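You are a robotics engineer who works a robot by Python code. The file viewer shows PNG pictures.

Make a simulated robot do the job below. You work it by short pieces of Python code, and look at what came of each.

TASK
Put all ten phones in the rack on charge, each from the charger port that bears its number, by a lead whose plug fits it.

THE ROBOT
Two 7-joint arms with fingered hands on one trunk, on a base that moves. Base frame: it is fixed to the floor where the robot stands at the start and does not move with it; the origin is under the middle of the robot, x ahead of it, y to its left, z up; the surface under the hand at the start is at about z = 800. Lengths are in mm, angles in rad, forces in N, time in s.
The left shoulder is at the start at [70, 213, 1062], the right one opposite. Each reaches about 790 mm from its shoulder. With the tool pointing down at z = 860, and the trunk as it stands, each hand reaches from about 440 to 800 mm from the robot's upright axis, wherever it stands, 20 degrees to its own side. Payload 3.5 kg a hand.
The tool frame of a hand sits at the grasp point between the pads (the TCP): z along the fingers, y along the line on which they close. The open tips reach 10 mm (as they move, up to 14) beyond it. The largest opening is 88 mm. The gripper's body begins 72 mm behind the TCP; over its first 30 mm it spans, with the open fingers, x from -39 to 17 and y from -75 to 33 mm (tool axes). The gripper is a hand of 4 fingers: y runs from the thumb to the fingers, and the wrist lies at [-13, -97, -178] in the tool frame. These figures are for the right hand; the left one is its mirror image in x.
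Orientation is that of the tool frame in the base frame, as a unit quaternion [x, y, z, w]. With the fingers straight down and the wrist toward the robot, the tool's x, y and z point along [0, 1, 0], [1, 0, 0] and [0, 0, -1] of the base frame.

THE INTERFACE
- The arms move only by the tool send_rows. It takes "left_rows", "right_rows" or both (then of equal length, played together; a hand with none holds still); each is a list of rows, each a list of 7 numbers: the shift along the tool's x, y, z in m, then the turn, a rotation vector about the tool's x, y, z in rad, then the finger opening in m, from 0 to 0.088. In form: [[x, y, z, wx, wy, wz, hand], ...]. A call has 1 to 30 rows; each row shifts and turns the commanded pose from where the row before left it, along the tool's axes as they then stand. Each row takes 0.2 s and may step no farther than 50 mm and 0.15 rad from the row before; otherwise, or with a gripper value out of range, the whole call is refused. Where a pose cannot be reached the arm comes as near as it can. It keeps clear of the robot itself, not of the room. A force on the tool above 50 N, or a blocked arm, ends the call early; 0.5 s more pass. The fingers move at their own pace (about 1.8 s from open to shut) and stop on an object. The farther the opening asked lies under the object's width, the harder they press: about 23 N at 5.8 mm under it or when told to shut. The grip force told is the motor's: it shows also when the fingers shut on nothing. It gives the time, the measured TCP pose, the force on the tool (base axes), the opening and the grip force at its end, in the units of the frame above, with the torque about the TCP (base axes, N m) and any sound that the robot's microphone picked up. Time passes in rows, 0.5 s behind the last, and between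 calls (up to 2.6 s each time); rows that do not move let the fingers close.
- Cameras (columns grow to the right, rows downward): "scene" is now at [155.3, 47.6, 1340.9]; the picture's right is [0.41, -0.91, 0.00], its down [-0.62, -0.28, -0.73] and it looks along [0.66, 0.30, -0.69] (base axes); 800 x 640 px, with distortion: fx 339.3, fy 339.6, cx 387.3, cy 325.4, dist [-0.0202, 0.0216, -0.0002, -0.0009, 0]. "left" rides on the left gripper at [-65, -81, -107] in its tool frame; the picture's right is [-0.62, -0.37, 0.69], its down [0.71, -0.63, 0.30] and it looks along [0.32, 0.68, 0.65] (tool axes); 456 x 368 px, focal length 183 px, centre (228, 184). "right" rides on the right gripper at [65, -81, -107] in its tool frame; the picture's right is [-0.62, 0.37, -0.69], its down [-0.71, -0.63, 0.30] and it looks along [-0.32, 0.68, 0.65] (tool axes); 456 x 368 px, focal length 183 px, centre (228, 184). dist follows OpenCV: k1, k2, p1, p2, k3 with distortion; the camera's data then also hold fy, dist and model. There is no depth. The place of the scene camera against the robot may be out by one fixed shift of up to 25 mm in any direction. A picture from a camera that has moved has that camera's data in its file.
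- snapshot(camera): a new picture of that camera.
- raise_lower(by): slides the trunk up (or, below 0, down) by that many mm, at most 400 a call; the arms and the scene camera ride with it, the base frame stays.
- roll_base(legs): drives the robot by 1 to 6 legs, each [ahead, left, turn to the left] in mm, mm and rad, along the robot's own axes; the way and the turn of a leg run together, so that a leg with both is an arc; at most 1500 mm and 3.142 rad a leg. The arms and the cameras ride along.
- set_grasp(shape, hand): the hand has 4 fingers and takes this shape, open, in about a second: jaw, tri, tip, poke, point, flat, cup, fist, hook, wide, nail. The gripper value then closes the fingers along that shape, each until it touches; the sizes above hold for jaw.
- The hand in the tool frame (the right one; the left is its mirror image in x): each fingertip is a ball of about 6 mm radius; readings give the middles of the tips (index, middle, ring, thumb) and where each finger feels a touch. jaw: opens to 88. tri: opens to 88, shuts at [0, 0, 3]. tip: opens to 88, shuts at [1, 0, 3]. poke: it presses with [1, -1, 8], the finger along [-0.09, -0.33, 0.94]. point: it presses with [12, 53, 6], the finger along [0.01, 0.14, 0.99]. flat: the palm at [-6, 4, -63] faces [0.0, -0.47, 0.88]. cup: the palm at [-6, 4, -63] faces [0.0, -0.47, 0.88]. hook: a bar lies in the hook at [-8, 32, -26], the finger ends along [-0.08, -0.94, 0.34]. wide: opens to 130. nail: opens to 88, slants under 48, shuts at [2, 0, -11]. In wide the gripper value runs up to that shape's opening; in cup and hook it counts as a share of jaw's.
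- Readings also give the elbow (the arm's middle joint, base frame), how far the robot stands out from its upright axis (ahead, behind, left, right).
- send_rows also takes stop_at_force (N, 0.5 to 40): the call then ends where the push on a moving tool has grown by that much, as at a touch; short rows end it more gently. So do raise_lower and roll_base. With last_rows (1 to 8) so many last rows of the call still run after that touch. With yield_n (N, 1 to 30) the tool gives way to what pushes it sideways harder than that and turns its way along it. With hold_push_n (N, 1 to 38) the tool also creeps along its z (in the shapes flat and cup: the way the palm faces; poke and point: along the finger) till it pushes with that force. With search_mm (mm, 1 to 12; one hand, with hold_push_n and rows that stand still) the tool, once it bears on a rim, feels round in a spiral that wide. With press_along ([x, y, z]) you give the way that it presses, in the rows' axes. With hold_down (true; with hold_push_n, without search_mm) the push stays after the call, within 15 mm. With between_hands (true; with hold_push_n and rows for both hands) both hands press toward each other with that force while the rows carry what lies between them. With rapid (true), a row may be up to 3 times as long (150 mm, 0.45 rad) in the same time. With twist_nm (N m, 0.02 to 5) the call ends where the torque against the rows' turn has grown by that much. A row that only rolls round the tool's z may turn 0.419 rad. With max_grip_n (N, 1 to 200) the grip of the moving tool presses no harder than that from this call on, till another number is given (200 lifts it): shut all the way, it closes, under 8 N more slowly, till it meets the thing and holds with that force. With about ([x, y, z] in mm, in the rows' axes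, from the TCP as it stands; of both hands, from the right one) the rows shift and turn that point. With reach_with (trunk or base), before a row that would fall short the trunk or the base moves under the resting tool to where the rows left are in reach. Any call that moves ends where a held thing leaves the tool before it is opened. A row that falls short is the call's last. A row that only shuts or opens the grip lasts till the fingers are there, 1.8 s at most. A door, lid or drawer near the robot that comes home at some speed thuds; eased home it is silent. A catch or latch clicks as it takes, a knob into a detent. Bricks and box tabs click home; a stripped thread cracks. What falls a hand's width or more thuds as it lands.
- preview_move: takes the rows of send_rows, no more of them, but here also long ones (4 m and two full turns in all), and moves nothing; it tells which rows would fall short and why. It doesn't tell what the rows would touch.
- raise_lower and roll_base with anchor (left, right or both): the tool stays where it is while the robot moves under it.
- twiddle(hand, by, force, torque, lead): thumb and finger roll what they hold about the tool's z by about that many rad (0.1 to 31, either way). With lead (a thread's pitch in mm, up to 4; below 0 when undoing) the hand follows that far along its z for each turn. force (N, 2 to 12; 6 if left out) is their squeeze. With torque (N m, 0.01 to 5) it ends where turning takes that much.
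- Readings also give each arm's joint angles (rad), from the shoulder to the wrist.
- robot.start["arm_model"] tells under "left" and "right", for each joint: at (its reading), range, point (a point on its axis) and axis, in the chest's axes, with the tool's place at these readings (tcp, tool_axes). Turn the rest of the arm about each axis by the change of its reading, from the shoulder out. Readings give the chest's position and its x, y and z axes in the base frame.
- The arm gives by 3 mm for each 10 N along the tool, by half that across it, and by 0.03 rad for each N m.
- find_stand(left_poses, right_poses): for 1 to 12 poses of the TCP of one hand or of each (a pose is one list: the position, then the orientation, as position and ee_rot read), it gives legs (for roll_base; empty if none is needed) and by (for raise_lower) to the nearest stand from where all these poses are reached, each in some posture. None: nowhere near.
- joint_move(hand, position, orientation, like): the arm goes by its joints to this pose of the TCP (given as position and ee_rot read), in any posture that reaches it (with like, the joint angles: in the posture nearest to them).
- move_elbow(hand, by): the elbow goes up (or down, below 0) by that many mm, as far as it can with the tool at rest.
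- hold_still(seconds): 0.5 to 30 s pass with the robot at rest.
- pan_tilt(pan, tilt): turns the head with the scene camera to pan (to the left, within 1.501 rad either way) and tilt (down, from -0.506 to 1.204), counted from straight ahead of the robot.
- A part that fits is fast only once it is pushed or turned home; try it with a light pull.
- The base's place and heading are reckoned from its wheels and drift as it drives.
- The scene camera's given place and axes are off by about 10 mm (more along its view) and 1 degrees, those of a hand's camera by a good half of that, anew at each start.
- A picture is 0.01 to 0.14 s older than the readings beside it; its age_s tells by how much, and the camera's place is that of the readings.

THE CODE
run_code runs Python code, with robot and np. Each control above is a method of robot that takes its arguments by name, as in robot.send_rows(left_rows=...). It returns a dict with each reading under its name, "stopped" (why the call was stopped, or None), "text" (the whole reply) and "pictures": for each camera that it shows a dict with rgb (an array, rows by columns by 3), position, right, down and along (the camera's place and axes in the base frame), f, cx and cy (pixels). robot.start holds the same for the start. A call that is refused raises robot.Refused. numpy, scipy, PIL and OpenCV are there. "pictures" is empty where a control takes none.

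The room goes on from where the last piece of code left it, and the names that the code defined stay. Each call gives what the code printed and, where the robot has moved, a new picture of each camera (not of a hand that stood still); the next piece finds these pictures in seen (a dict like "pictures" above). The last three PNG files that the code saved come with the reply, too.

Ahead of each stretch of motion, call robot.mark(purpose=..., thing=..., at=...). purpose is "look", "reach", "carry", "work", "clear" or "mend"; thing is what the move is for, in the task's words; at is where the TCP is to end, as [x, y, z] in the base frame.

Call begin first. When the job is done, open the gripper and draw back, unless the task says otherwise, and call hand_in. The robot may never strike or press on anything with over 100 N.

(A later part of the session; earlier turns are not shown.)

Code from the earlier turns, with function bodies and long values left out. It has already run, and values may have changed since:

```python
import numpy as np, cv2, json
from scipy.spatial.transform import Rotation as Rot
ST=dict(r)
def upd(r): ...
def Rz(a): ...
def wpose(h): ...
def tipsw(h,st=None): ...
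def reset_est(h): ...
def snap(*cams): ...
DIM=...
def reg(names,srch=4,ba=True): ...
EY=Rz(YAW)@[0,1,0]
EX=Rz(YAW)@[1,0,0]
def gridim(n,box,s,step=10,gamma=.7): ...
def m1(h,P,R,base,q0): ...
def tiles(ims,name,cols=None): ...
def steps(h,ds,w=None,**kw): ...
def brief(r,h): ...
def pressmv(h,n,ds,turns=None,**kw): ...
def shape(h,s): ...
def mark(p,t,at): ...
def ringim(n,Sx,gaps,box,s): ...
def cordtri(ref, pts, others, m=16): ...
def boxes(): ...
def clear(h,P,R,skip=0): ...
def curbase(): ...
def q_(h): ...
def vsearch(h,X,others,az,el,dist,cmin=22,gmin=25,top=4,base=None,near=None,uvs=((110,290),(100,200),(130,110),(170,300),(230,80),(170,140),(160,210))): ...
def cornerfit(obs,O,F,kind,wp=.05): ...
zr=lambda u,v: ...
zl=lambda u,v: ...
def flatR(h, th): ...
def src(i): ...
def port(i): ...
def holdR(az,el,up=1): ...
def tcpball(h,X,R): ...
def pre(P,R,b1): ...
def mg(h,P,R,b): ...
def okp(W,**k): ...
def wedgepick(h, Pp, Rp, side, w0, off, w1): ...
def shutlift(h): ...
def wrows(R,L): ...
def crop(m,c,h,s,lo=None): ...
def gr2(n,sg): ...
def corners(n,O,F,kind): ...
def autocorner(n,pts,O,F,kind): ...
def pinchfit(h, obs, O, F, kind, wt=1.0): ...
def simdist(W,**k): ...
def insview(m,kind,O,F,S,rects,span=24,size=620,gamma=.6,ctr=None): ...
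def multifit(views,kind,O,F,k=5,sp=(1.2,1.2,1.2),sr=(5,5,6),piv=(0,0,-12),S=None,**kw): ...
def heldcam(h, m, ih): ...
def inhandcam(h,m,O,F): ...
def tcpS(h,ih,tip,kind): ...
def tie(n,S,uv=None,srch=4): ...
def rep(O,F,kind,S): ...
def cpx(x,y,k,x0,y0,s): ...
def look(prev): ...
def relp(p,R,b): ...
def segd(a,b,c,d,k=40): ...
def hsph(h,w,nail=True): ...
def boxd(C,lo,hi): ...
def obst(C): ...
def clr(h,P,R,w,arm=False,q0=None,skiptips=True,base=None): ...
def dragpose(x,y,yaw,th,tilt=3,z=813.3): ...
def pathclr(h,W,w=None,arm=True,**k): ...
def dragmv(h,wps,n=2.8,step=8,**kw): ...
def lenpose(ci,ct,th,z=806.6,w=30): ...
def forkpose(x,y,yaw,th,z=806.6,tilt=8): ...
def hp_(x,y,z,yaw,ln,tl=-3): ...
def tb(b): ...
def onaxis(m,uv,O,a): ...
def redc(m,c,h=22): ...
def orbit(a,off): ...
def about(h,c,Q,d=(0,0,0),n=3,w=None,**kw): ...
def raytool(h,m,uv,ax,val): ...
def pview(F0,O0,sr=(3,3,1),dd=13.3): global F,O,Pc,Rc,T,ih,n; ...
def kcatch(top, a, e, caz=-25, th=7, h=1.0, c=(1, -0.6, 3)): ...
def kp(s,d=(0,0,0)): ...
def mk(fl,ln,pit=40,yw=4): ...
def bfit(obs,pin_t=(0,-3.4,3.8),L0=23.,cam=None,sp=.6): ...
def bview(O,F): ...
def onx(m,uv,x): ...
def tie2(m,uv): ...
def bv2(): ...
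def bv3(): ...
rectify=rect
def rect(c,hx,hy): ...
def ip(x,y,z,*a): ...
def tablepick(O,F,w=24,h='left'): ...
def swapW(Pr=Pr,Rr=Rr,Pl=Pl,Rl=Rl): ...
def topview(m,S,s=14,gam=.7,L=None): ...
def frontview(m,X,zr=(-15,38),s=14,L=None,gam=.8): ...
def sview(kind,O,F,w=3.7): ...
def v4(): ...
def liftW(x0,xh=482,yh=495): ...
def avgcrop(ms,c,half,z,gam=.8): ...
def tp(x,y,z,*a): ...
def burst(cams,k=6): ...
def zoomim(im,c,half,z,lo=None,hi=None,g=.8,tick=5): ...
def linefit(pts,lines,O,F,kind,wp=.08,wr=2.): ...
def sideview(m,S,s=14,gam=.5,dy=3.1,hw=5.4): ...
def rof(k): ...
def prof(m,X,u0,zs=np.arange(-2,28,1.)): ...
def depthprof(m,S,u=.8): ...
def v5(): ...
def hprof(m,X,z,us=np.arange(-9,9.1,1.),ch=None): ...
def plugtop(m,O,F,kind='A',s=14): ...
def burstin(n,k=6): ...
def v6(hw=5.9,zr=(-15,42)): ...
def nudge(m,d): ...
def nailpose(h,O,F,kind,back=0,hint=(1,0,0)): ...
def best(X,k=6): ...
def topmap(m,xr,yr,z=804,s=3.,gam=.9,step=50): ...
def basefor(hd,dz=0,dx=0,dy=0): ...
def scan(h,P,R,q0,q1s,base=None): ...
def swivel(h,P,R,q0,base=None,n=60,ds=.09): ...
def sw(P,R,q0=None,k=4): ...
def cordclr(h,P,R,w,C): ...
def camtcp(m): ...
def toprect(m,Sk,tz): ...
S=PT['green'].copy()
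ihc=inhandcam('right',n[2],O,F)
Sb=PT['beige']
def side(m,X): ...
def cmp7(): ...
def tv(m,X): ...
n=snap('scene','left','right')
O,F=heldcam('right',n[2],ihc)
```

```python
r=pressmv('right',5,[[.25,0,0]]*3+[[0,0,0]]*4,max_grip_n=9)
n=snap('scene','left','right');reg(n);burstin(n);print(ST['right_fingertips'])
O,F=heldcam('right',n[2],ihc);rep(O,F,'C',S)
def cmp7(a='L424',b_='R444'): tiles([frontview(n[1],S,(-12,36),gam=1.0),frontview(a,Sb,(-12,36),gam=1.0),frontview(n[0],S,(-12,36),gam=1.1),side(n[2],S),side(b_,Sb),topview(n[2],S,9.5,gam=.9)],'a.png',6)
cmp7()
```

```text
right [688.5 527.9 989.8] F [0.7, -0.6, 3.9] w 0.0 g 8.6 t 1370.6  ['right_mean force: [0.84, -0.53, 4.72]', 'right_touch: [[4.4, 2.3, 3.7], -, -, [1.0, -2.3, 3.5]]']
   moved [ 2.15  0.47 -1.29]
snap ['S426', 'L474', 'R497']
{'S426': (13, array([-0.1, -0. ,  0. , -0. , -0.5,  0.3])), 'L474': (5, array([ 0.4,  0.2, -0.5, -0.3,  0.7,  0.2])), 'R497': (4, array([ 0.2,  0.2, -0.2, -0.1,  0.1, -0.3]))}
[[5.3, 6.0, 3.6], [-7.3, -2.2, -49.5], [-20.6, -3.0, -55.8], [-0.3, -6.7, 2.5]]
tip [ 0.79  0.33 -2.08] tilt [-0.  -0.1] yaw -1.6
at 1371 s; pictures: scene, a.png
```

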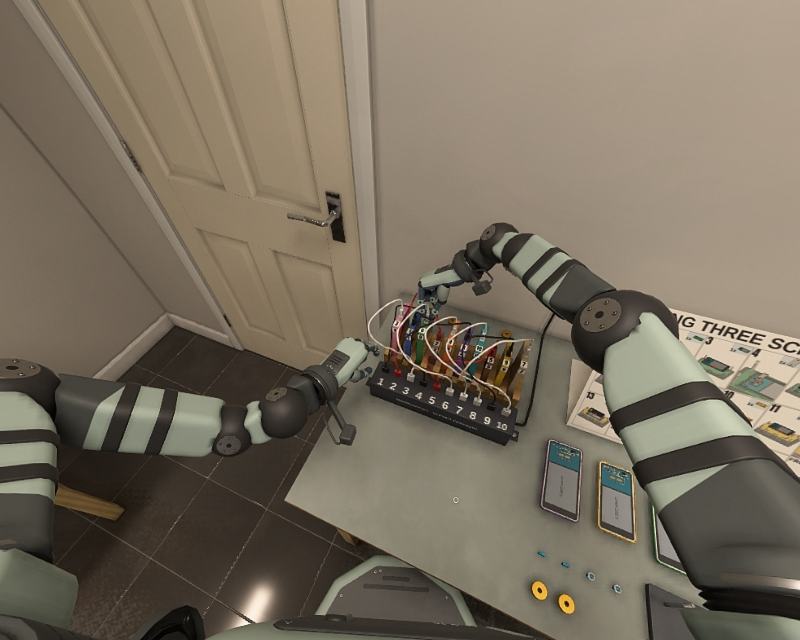

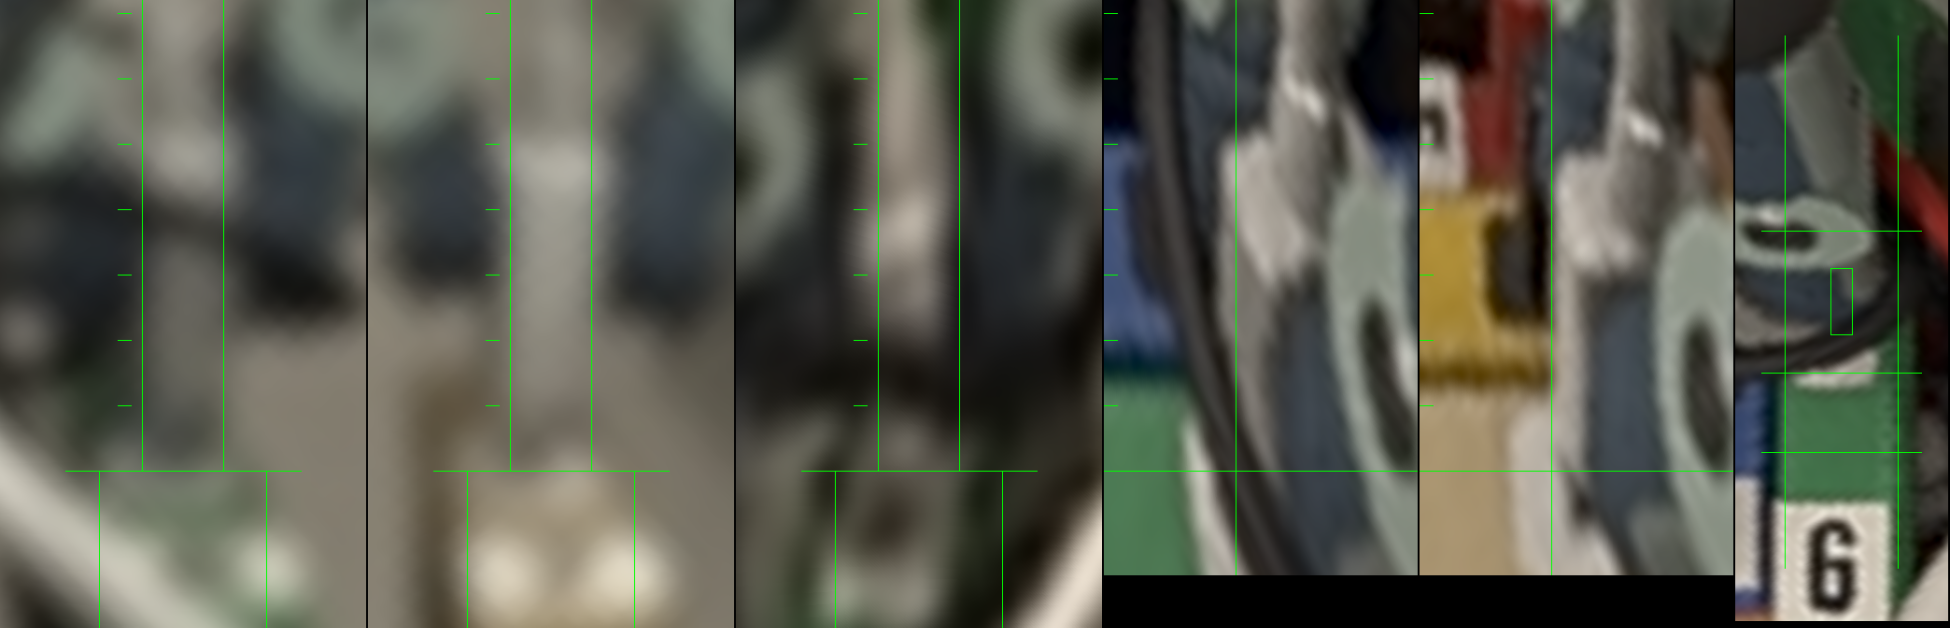

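```python
def toprectC(m,Sk,tz):
    l,h=DIM['C']['W']/2,DIM['C']['T']/2
    return rectify(m,Sk+[0,0,tz+26.1],-EY,EX,(-10,10),(-12,12),s=24,gam=.9,lines=[((-h,-l),(h,-l)),((-h,l),(h,l)),((-h,-l),(-h,l)),((h,-l),(h,l))])
tiles([gridim('R496',(192,200,240,246),12,5,gamma=.7),gridim(n[2],(192,200,240,246),12,5,gamma=.7),gridim(n[0],(420,305,436,329),24,2,gamma=.9)],'b.png',3)
tiles([toprectC('R444',Sb,-1.3),toprectC('R446',Sb,-6.3),toprectC('R496',S,-.2),toprectC(n[2],S,-.2)],'a.png',4)
```

```text
at 1371 s; pictures: b.png, a.png
```

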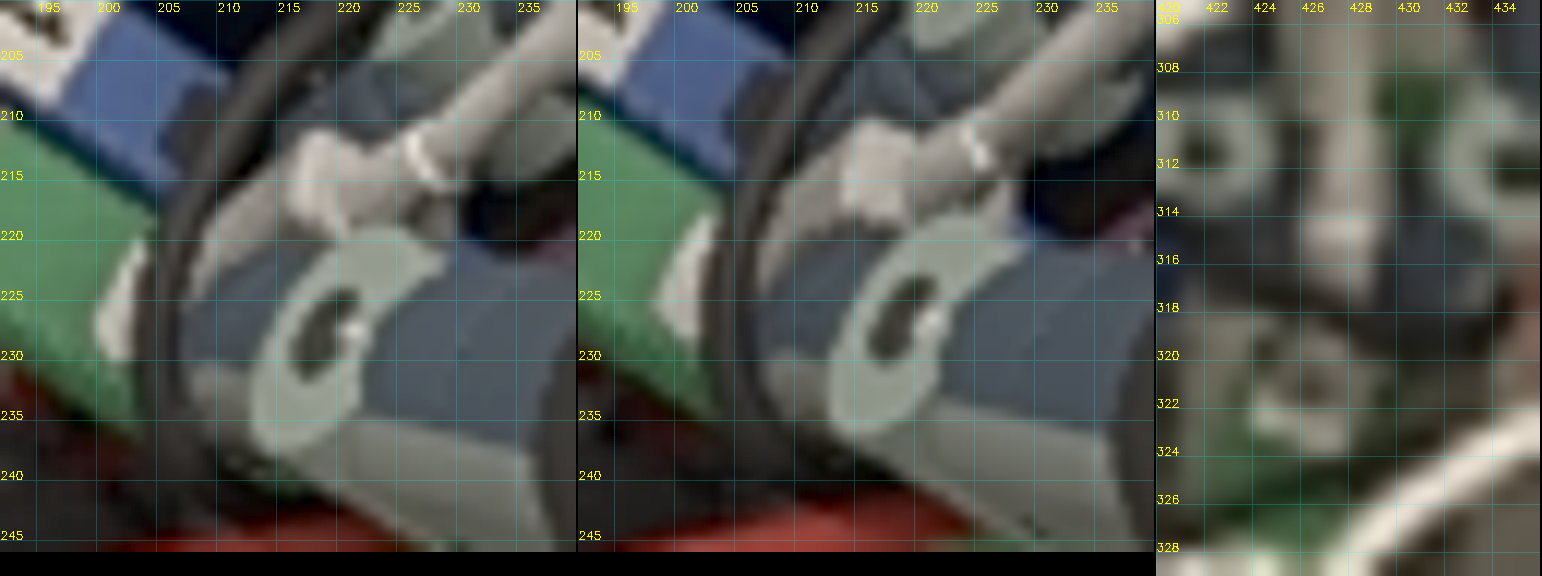

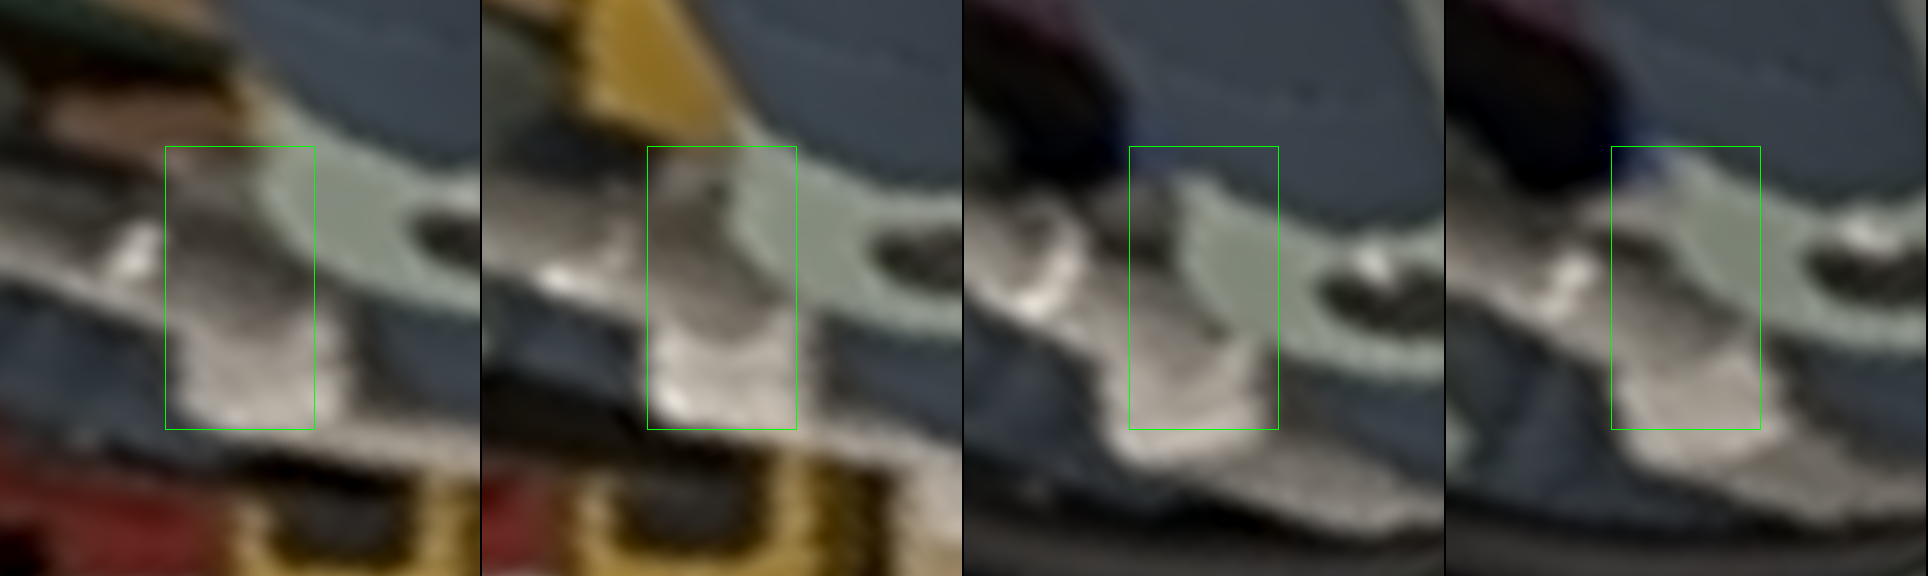

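```python
mark('mend','phone plug for phone 6',wpose('right')[0]+[-1.5,0,5])
r=steps('right',[[-.6,0,3.0],[-.8,0,3.0],[0,0,0],[0,0,0],[0,0,0],[0,0,0]],max_grip_n=4)
n=snap('scene','left','right');reg(n);burstin(n);print(ST['right_fingertips'])
O,F=heldcam('right',n[2],ihc);rep(O,F,'C',S)
tiles([toprectC('R487',S,10),toprectC('R490',S,1.2),toprectC('R495',S,2),toprectC(n[2],S,2)],'b.png',4);cmp7('L423','R443')
```

```text
right [686.9 527.3 992.3] F [0.7, -0.4, 0.0] w 0.0 g 4.1 t 1372.0  ['right_mean force: [-0.13, 0.3, -0.12]', 'right_touch: [[0.6, 2.7, 4.5], -, -, [-0.3, -4.5, 3.6]]']
   moved [-1.45 -0.81  2.8 ]
snap ['S427', 'L475', 'R498']
{'S427': (12, array([-0.1,  0. ,  0. ,  0.1, -0.6,  0.2])), 'L475': (5, array([ 0.2,  0.3, -0.3, -0.3,  0.4,  0.3])), 'R498': (4, array([-0.2, -0.3, -0.2,  0.3, -0.3,  0.3]))}
[[2.3, 7.6, 3.8], [-7.2, -2.4, -47.1], [-21.5, -3.7, -52.8], [-1.7, -8.3, 2.9]]
tip [-1.38  0.17  1.31] tilt [-0.2 -0.2] yaw -1.4
at 1372 s; pictures: scene, right, b.png, a.png
```

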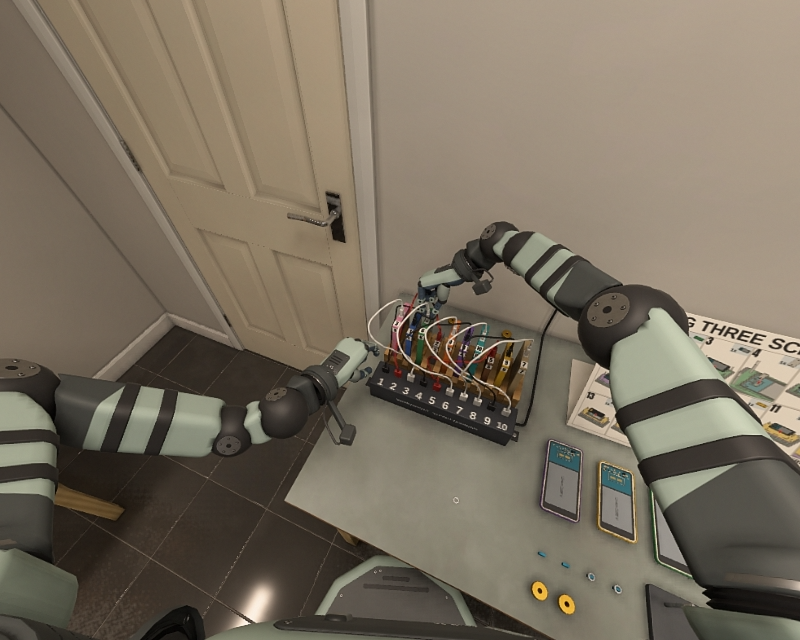

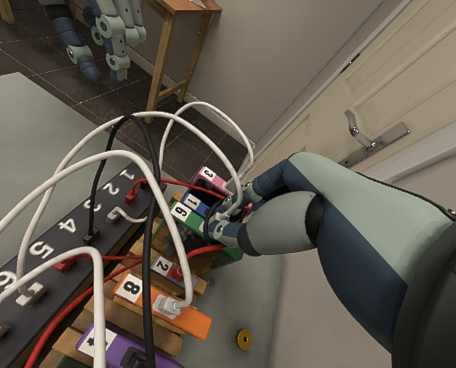

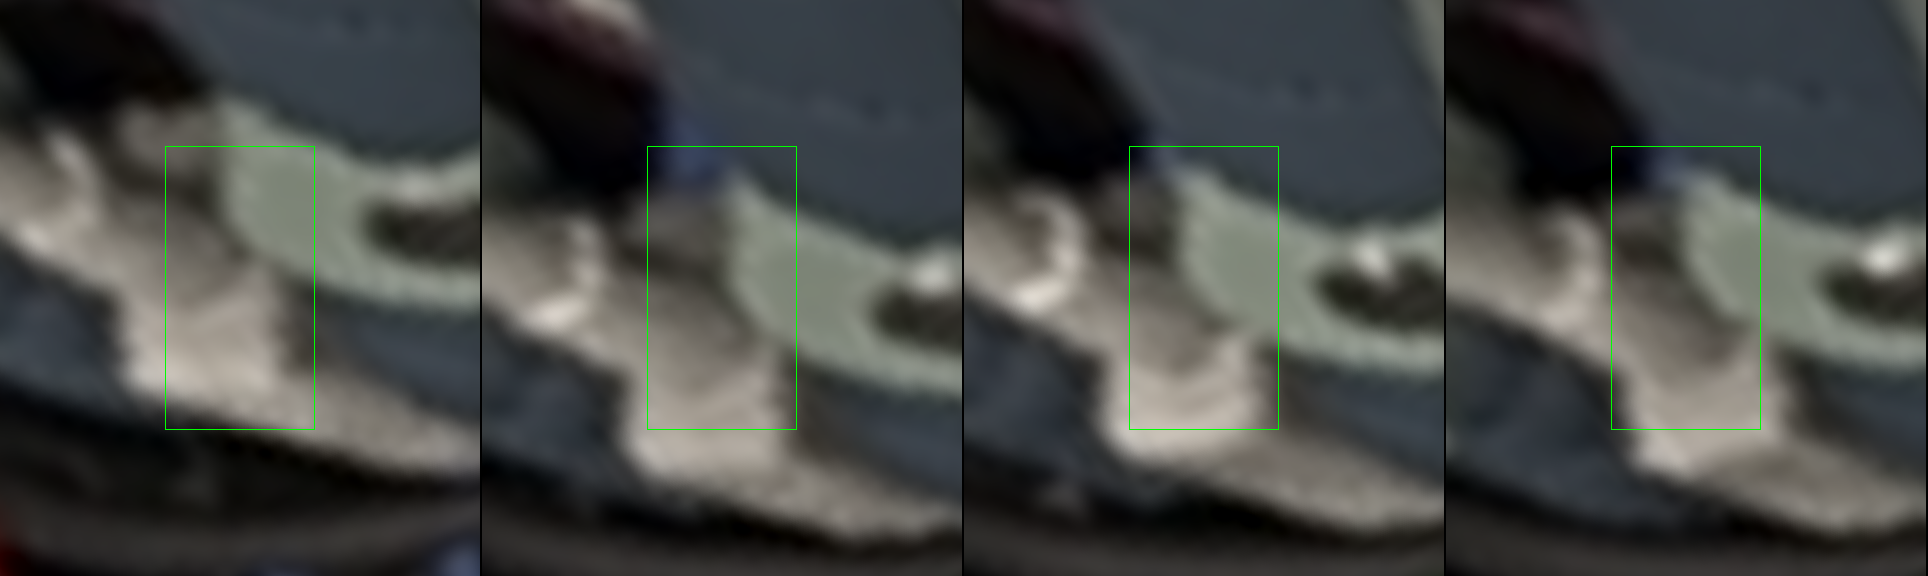

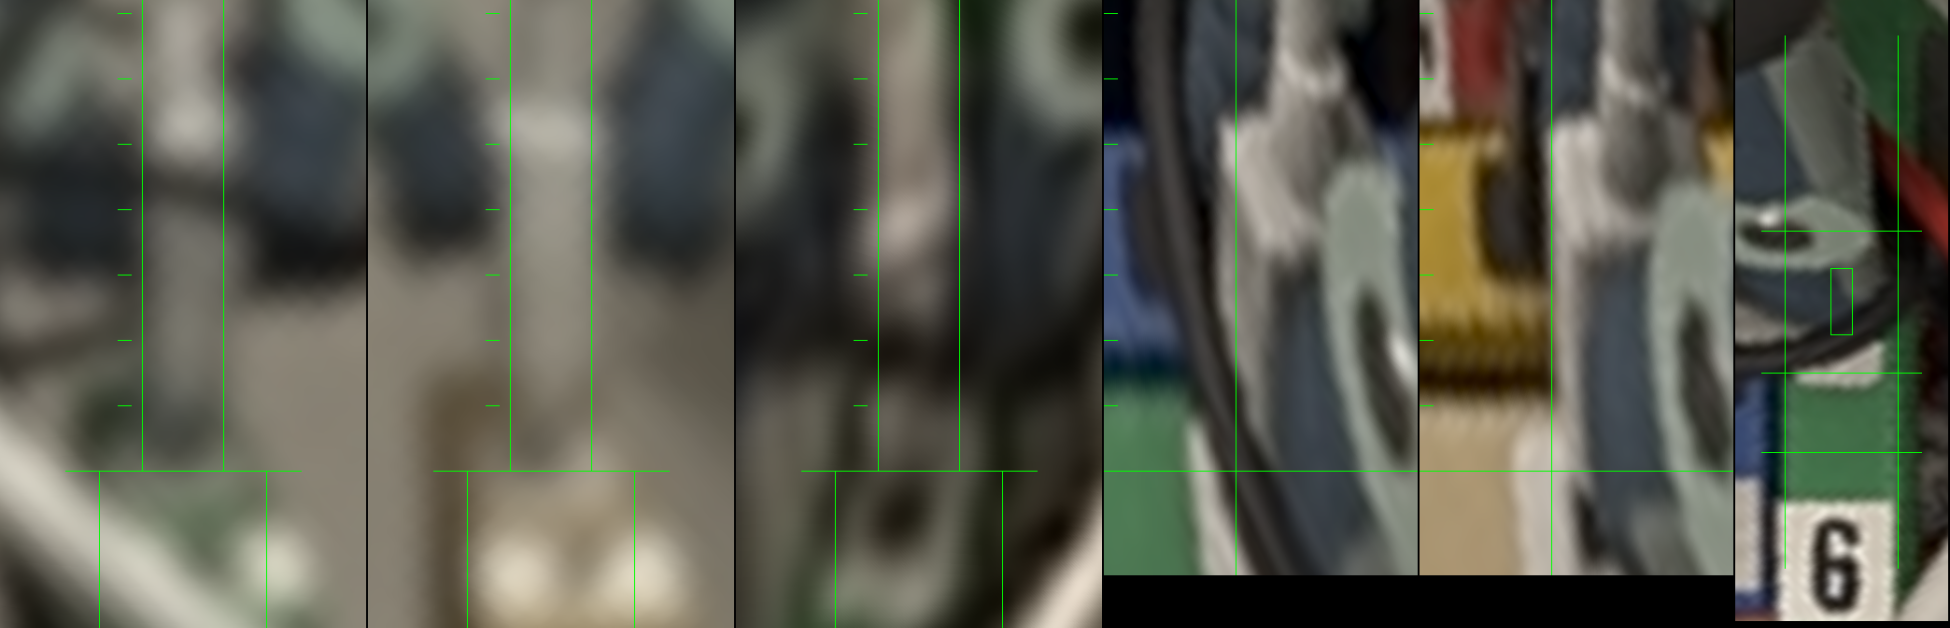

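```python
P,R=wpose('right');c=tipsw('right')[[0,3]].mean(0);print(c-S,m1('right',c+Rz(-13)@(P-c),Rz(-13)@R,curbase(),q_('right')))
Q=Rz(-13);Pn=c+np.array([1.0,0,1.0])+Q@(P-c)
rows=[];Pc,Rc=P,R
for k in(1/3,2/3,1.):
    Qk=Rz(-13*k);Pk_=c+np.array([1.0,0,1.0])*k+Qk@(P-c);Rk_=Qk@R
    rows.append([*map(float,Rc.T@(Pk_-Pc)/1000),*map(float,Rot.from_matrix(Rc.T@Rk_).as_rotvec()),0.]);Pc,Rc=Pk_,Rk_
r=upd(robot.send_rows(right_rows=rows+[[0,0,0,0,0,0,0]]*3));reset_est('right');brief(r,'right')
n=snap('scene','left','right');reg(n);burstin(n);print(ST['right_fingertips'],tipsw('right')[[0,3]].mean(0)-S,q_('right'))
tiles([toprectC(n[2],S,3),tv(n[2],S),gridim(n[2],(188,204,232,246),17,5,gamma=.7)],'b.png',4);cmp7('L423','R443')
```

```text
[-0.41  0.76 19.32] 0.66
right [687.5 527.  992.9] F [-0.7, 0.0, 0.1] w 0.0 g 3.9 t 1373.8  ['right_mean force: [-0.14, 0.08, -0.12]', 'right_touch: [[0.7, 2.4, 3.6], -, -, [0.4, -3.4, 3.0]]']
snap ['S428', 'L476', 'R499']
{'S428': (12, array([-0.1, -0. , -0. ,  0.1, -0.5,  0.2])), 'L476': (5, array([ 0.3,  0.2, -0.4, -0.2,  0.6,  0.2])), 'R499': (2, array([-0.1, -0.3, -0. ,  0.3, -0.2,  0.3]))}
[[2.3, 7.6, 3.8], [-7.2, -2.4, -47.1], [-21.5, -3.7, -52.8], [-1.7, -8.3, 2.9]] [-0.16  0.77 19.14] [ 1.73  0.19  0.67  0.91 -0.01 -0.75 -0.97]
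at 1374 s; pictures: scene, right, b.png, a.png
```

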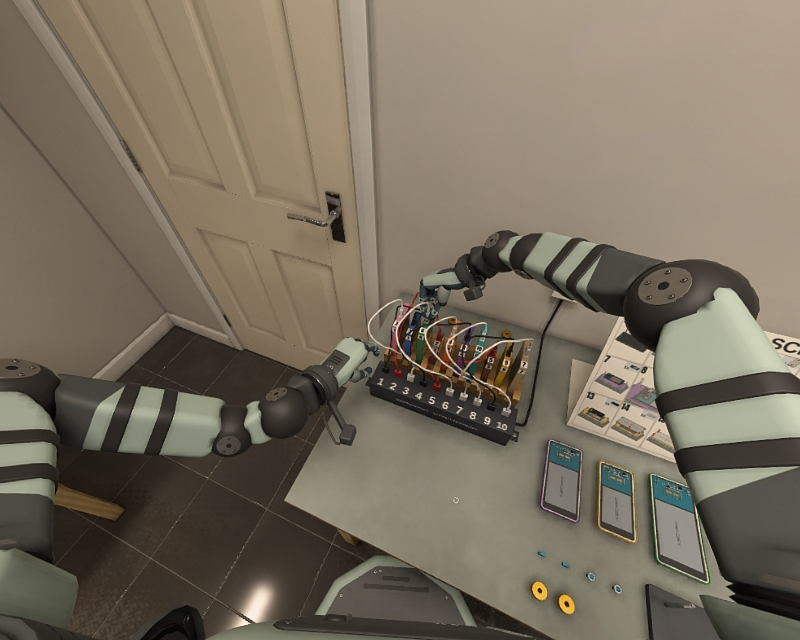

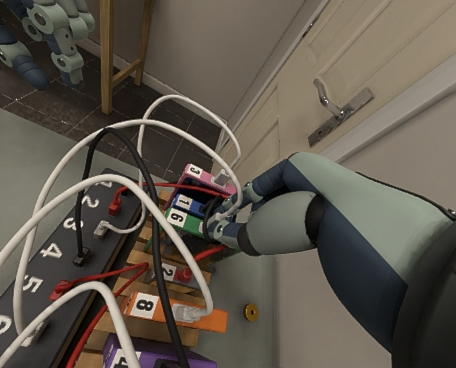

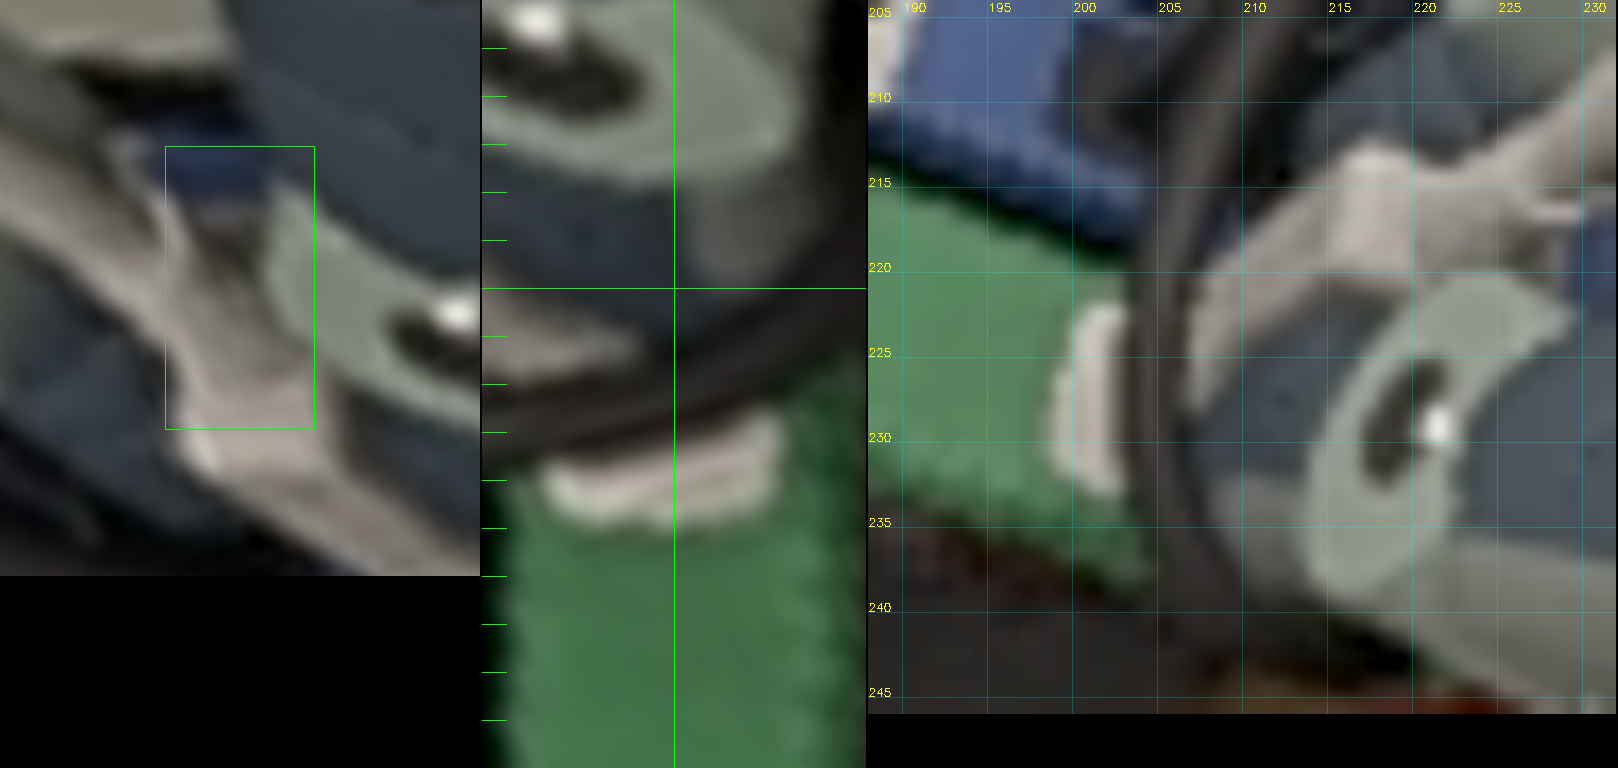

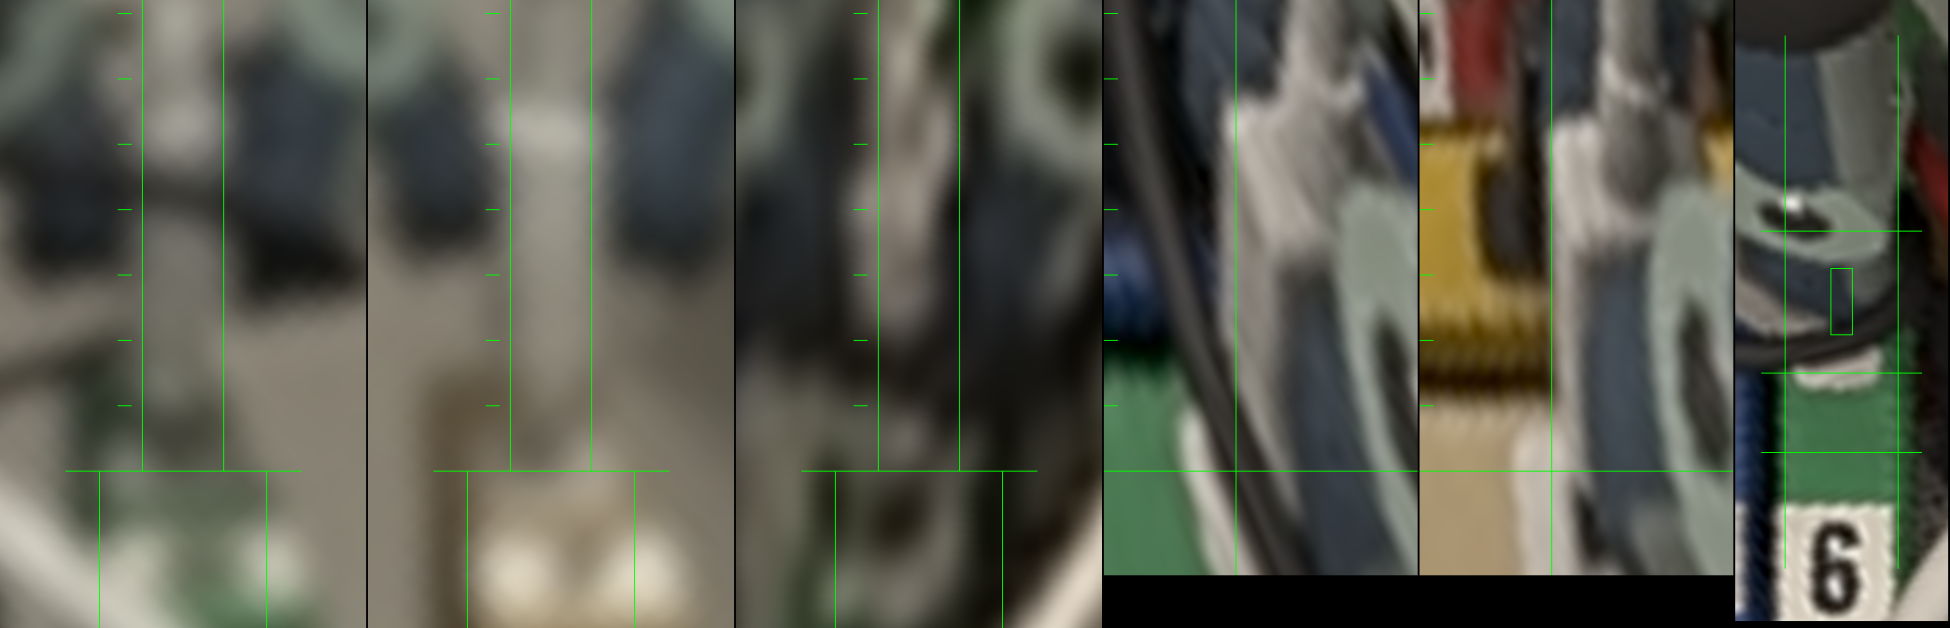

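```python
mark('work','phone plug into phone 6',wpose('right')[0]+[0,0,-9])
r=steps('right',[[.3,0,-.8]]+[[0,0,-1.0]]*6,stop_at_force=2.5)
n=snap('scene','left','right');reg(n);burstin(n);print(ST['right_fingertips'],tipsw('right')[[0,3]].mean(0)-S)
tiles([toprectC(n[2],S,-.5),tv(n[2],S),gridim(n[2],(188,204,232,246),17,5,gamma=.7)],'b.png',4);cmp7('L424','R444')
```

```text
right [687.2 529.1 990.2] F [0.4, -0.2, 0.6] w 0.0 g 4.2 t 1375.5 stopped in row 6 (right hand): the force on the tool changed by as muc ['right_touch: [[1.0, 2.8, 4.0], -, -, [-0.4, -3.3, 2.6]]']
   moved [-0.05  1.65 -2.31]
snap ['S429', 'L477', 'R500']
{'S429': (12, array([-0.1, -0. ,  0. ,  0.2, -0.5,  0.2])), 'L477': (5, array([ 0.3,  0.2, -0.3, -0.2,  0.6,  0.2])), 'R500': (2, array([-0.2,  0.5, -0.5, -0.5, -0.6, -0.3]))}
[[2.3, 7.6, 3.8], [-7.2, -2.4, -47.1], [-21.5, -3.7, -52.8], [-1.7, -8.3, 2.9]] [ 0.1   2.25 16.49]
at 1376 s; pictures: scene, b.png, a.png
```

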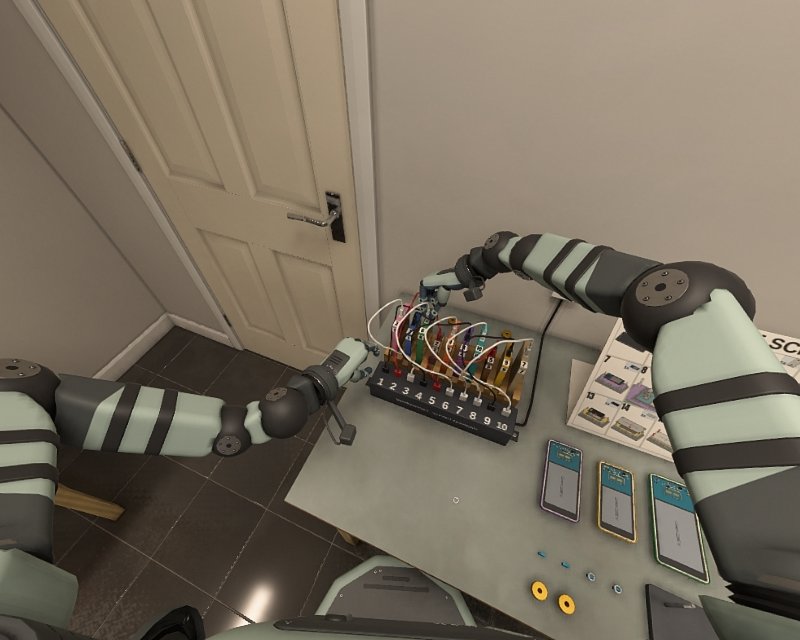

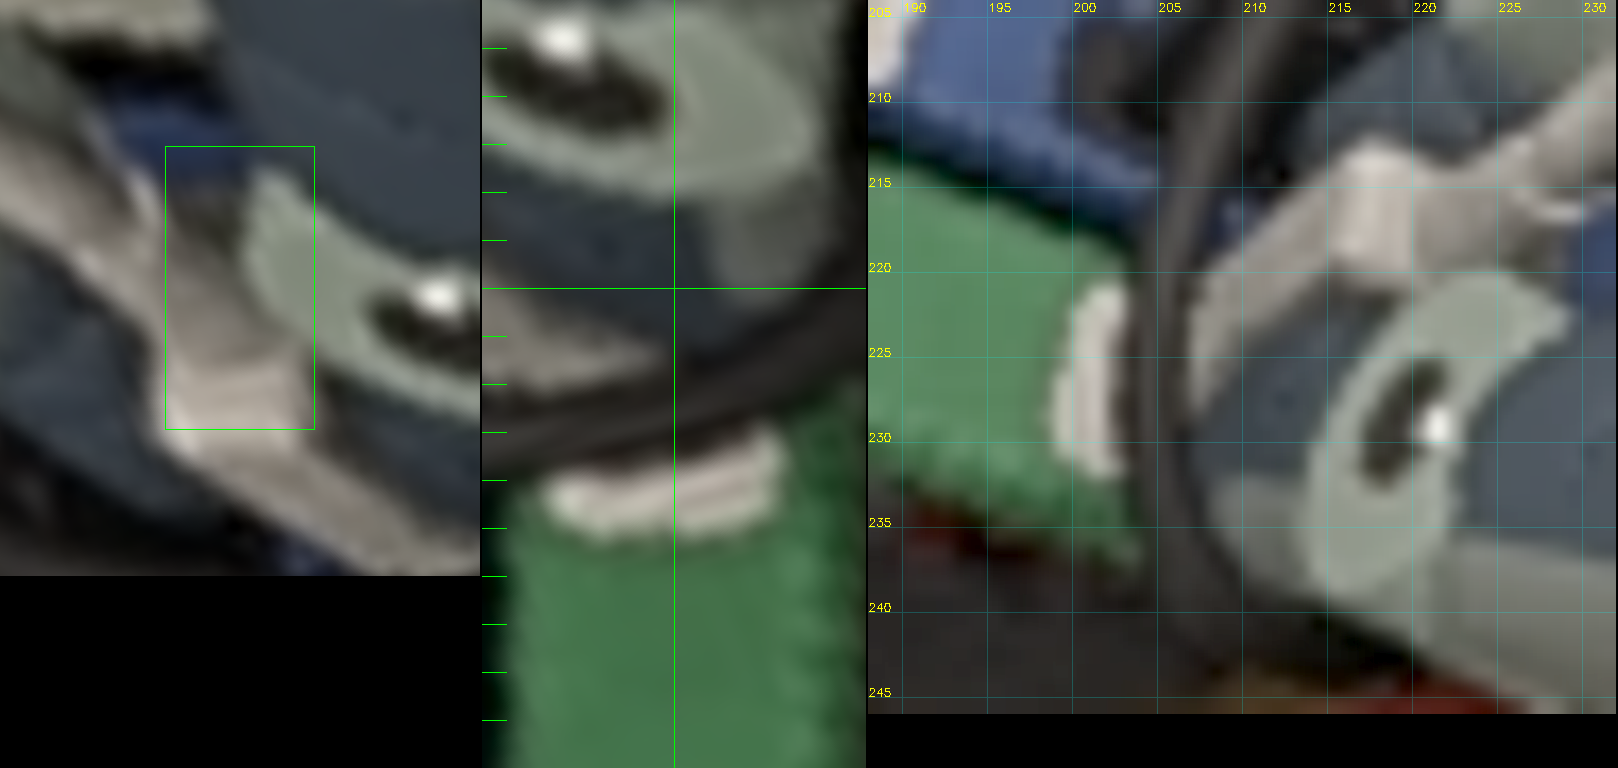

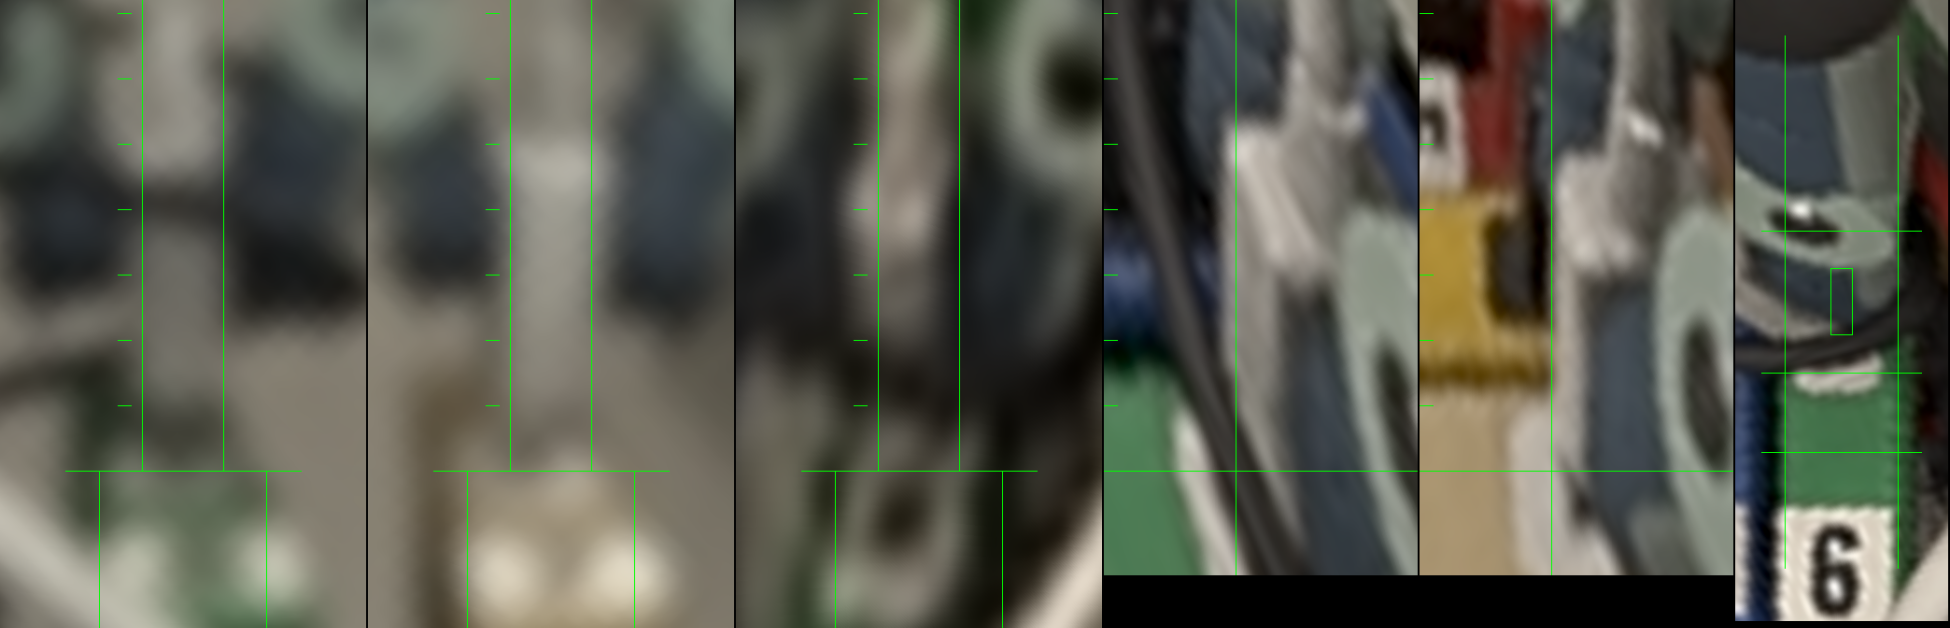

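```python
r=pressmv('right',5.5,[[0,0,0]]*6,max_grip_n=6)
n=snap('scene','left','right');reg(n);burstin(n);print(ST['right_fingertips'],tipsw('right')[[0,3]].mean(0)-S)
tiles([toprectC(n[2],S,-1.5),tv(n[2],S),gridim(n[2],(188,204,232,246),17,5,gamma=.7)],'b.png',4);cmp7('L424','R444')
```

```text
right [687.5 529.  989.7] F [-0.2, 0.2, 5.1] w 0.0 g 6.3 t 1376.9  ['right_mean force: [-0.22, 0.0, 3.99]', 'right_touch: [[0.7, 3.2, 2.9], -, -, [-0.3, -4.3, 3.1]]']
   moved [-0.02  0.05 -0.17]
snap ['S430', 'L478', 'R501']
{'S430': (13, array([-0.1, -0. , -0. ,  0.2, -0.6,  0.3])), 'L478': (5, array([ 0.4,  0.2, -0.5, -0.2,  0.8,  0.2])), 'R501': (2, array([ 0.3,  0.4,  0.2, -0.2,  0.4, -0.5]))}
[[1.2, 6.0, 3.8], [-7.5, -1.8, -48.8], [-20.4, -4.2, -54.4], [-1.7, -8.3, 2.9]] [ 0.62  1.66 16.07]
at 1377 s; pictures: scene, b.png, a.png
```

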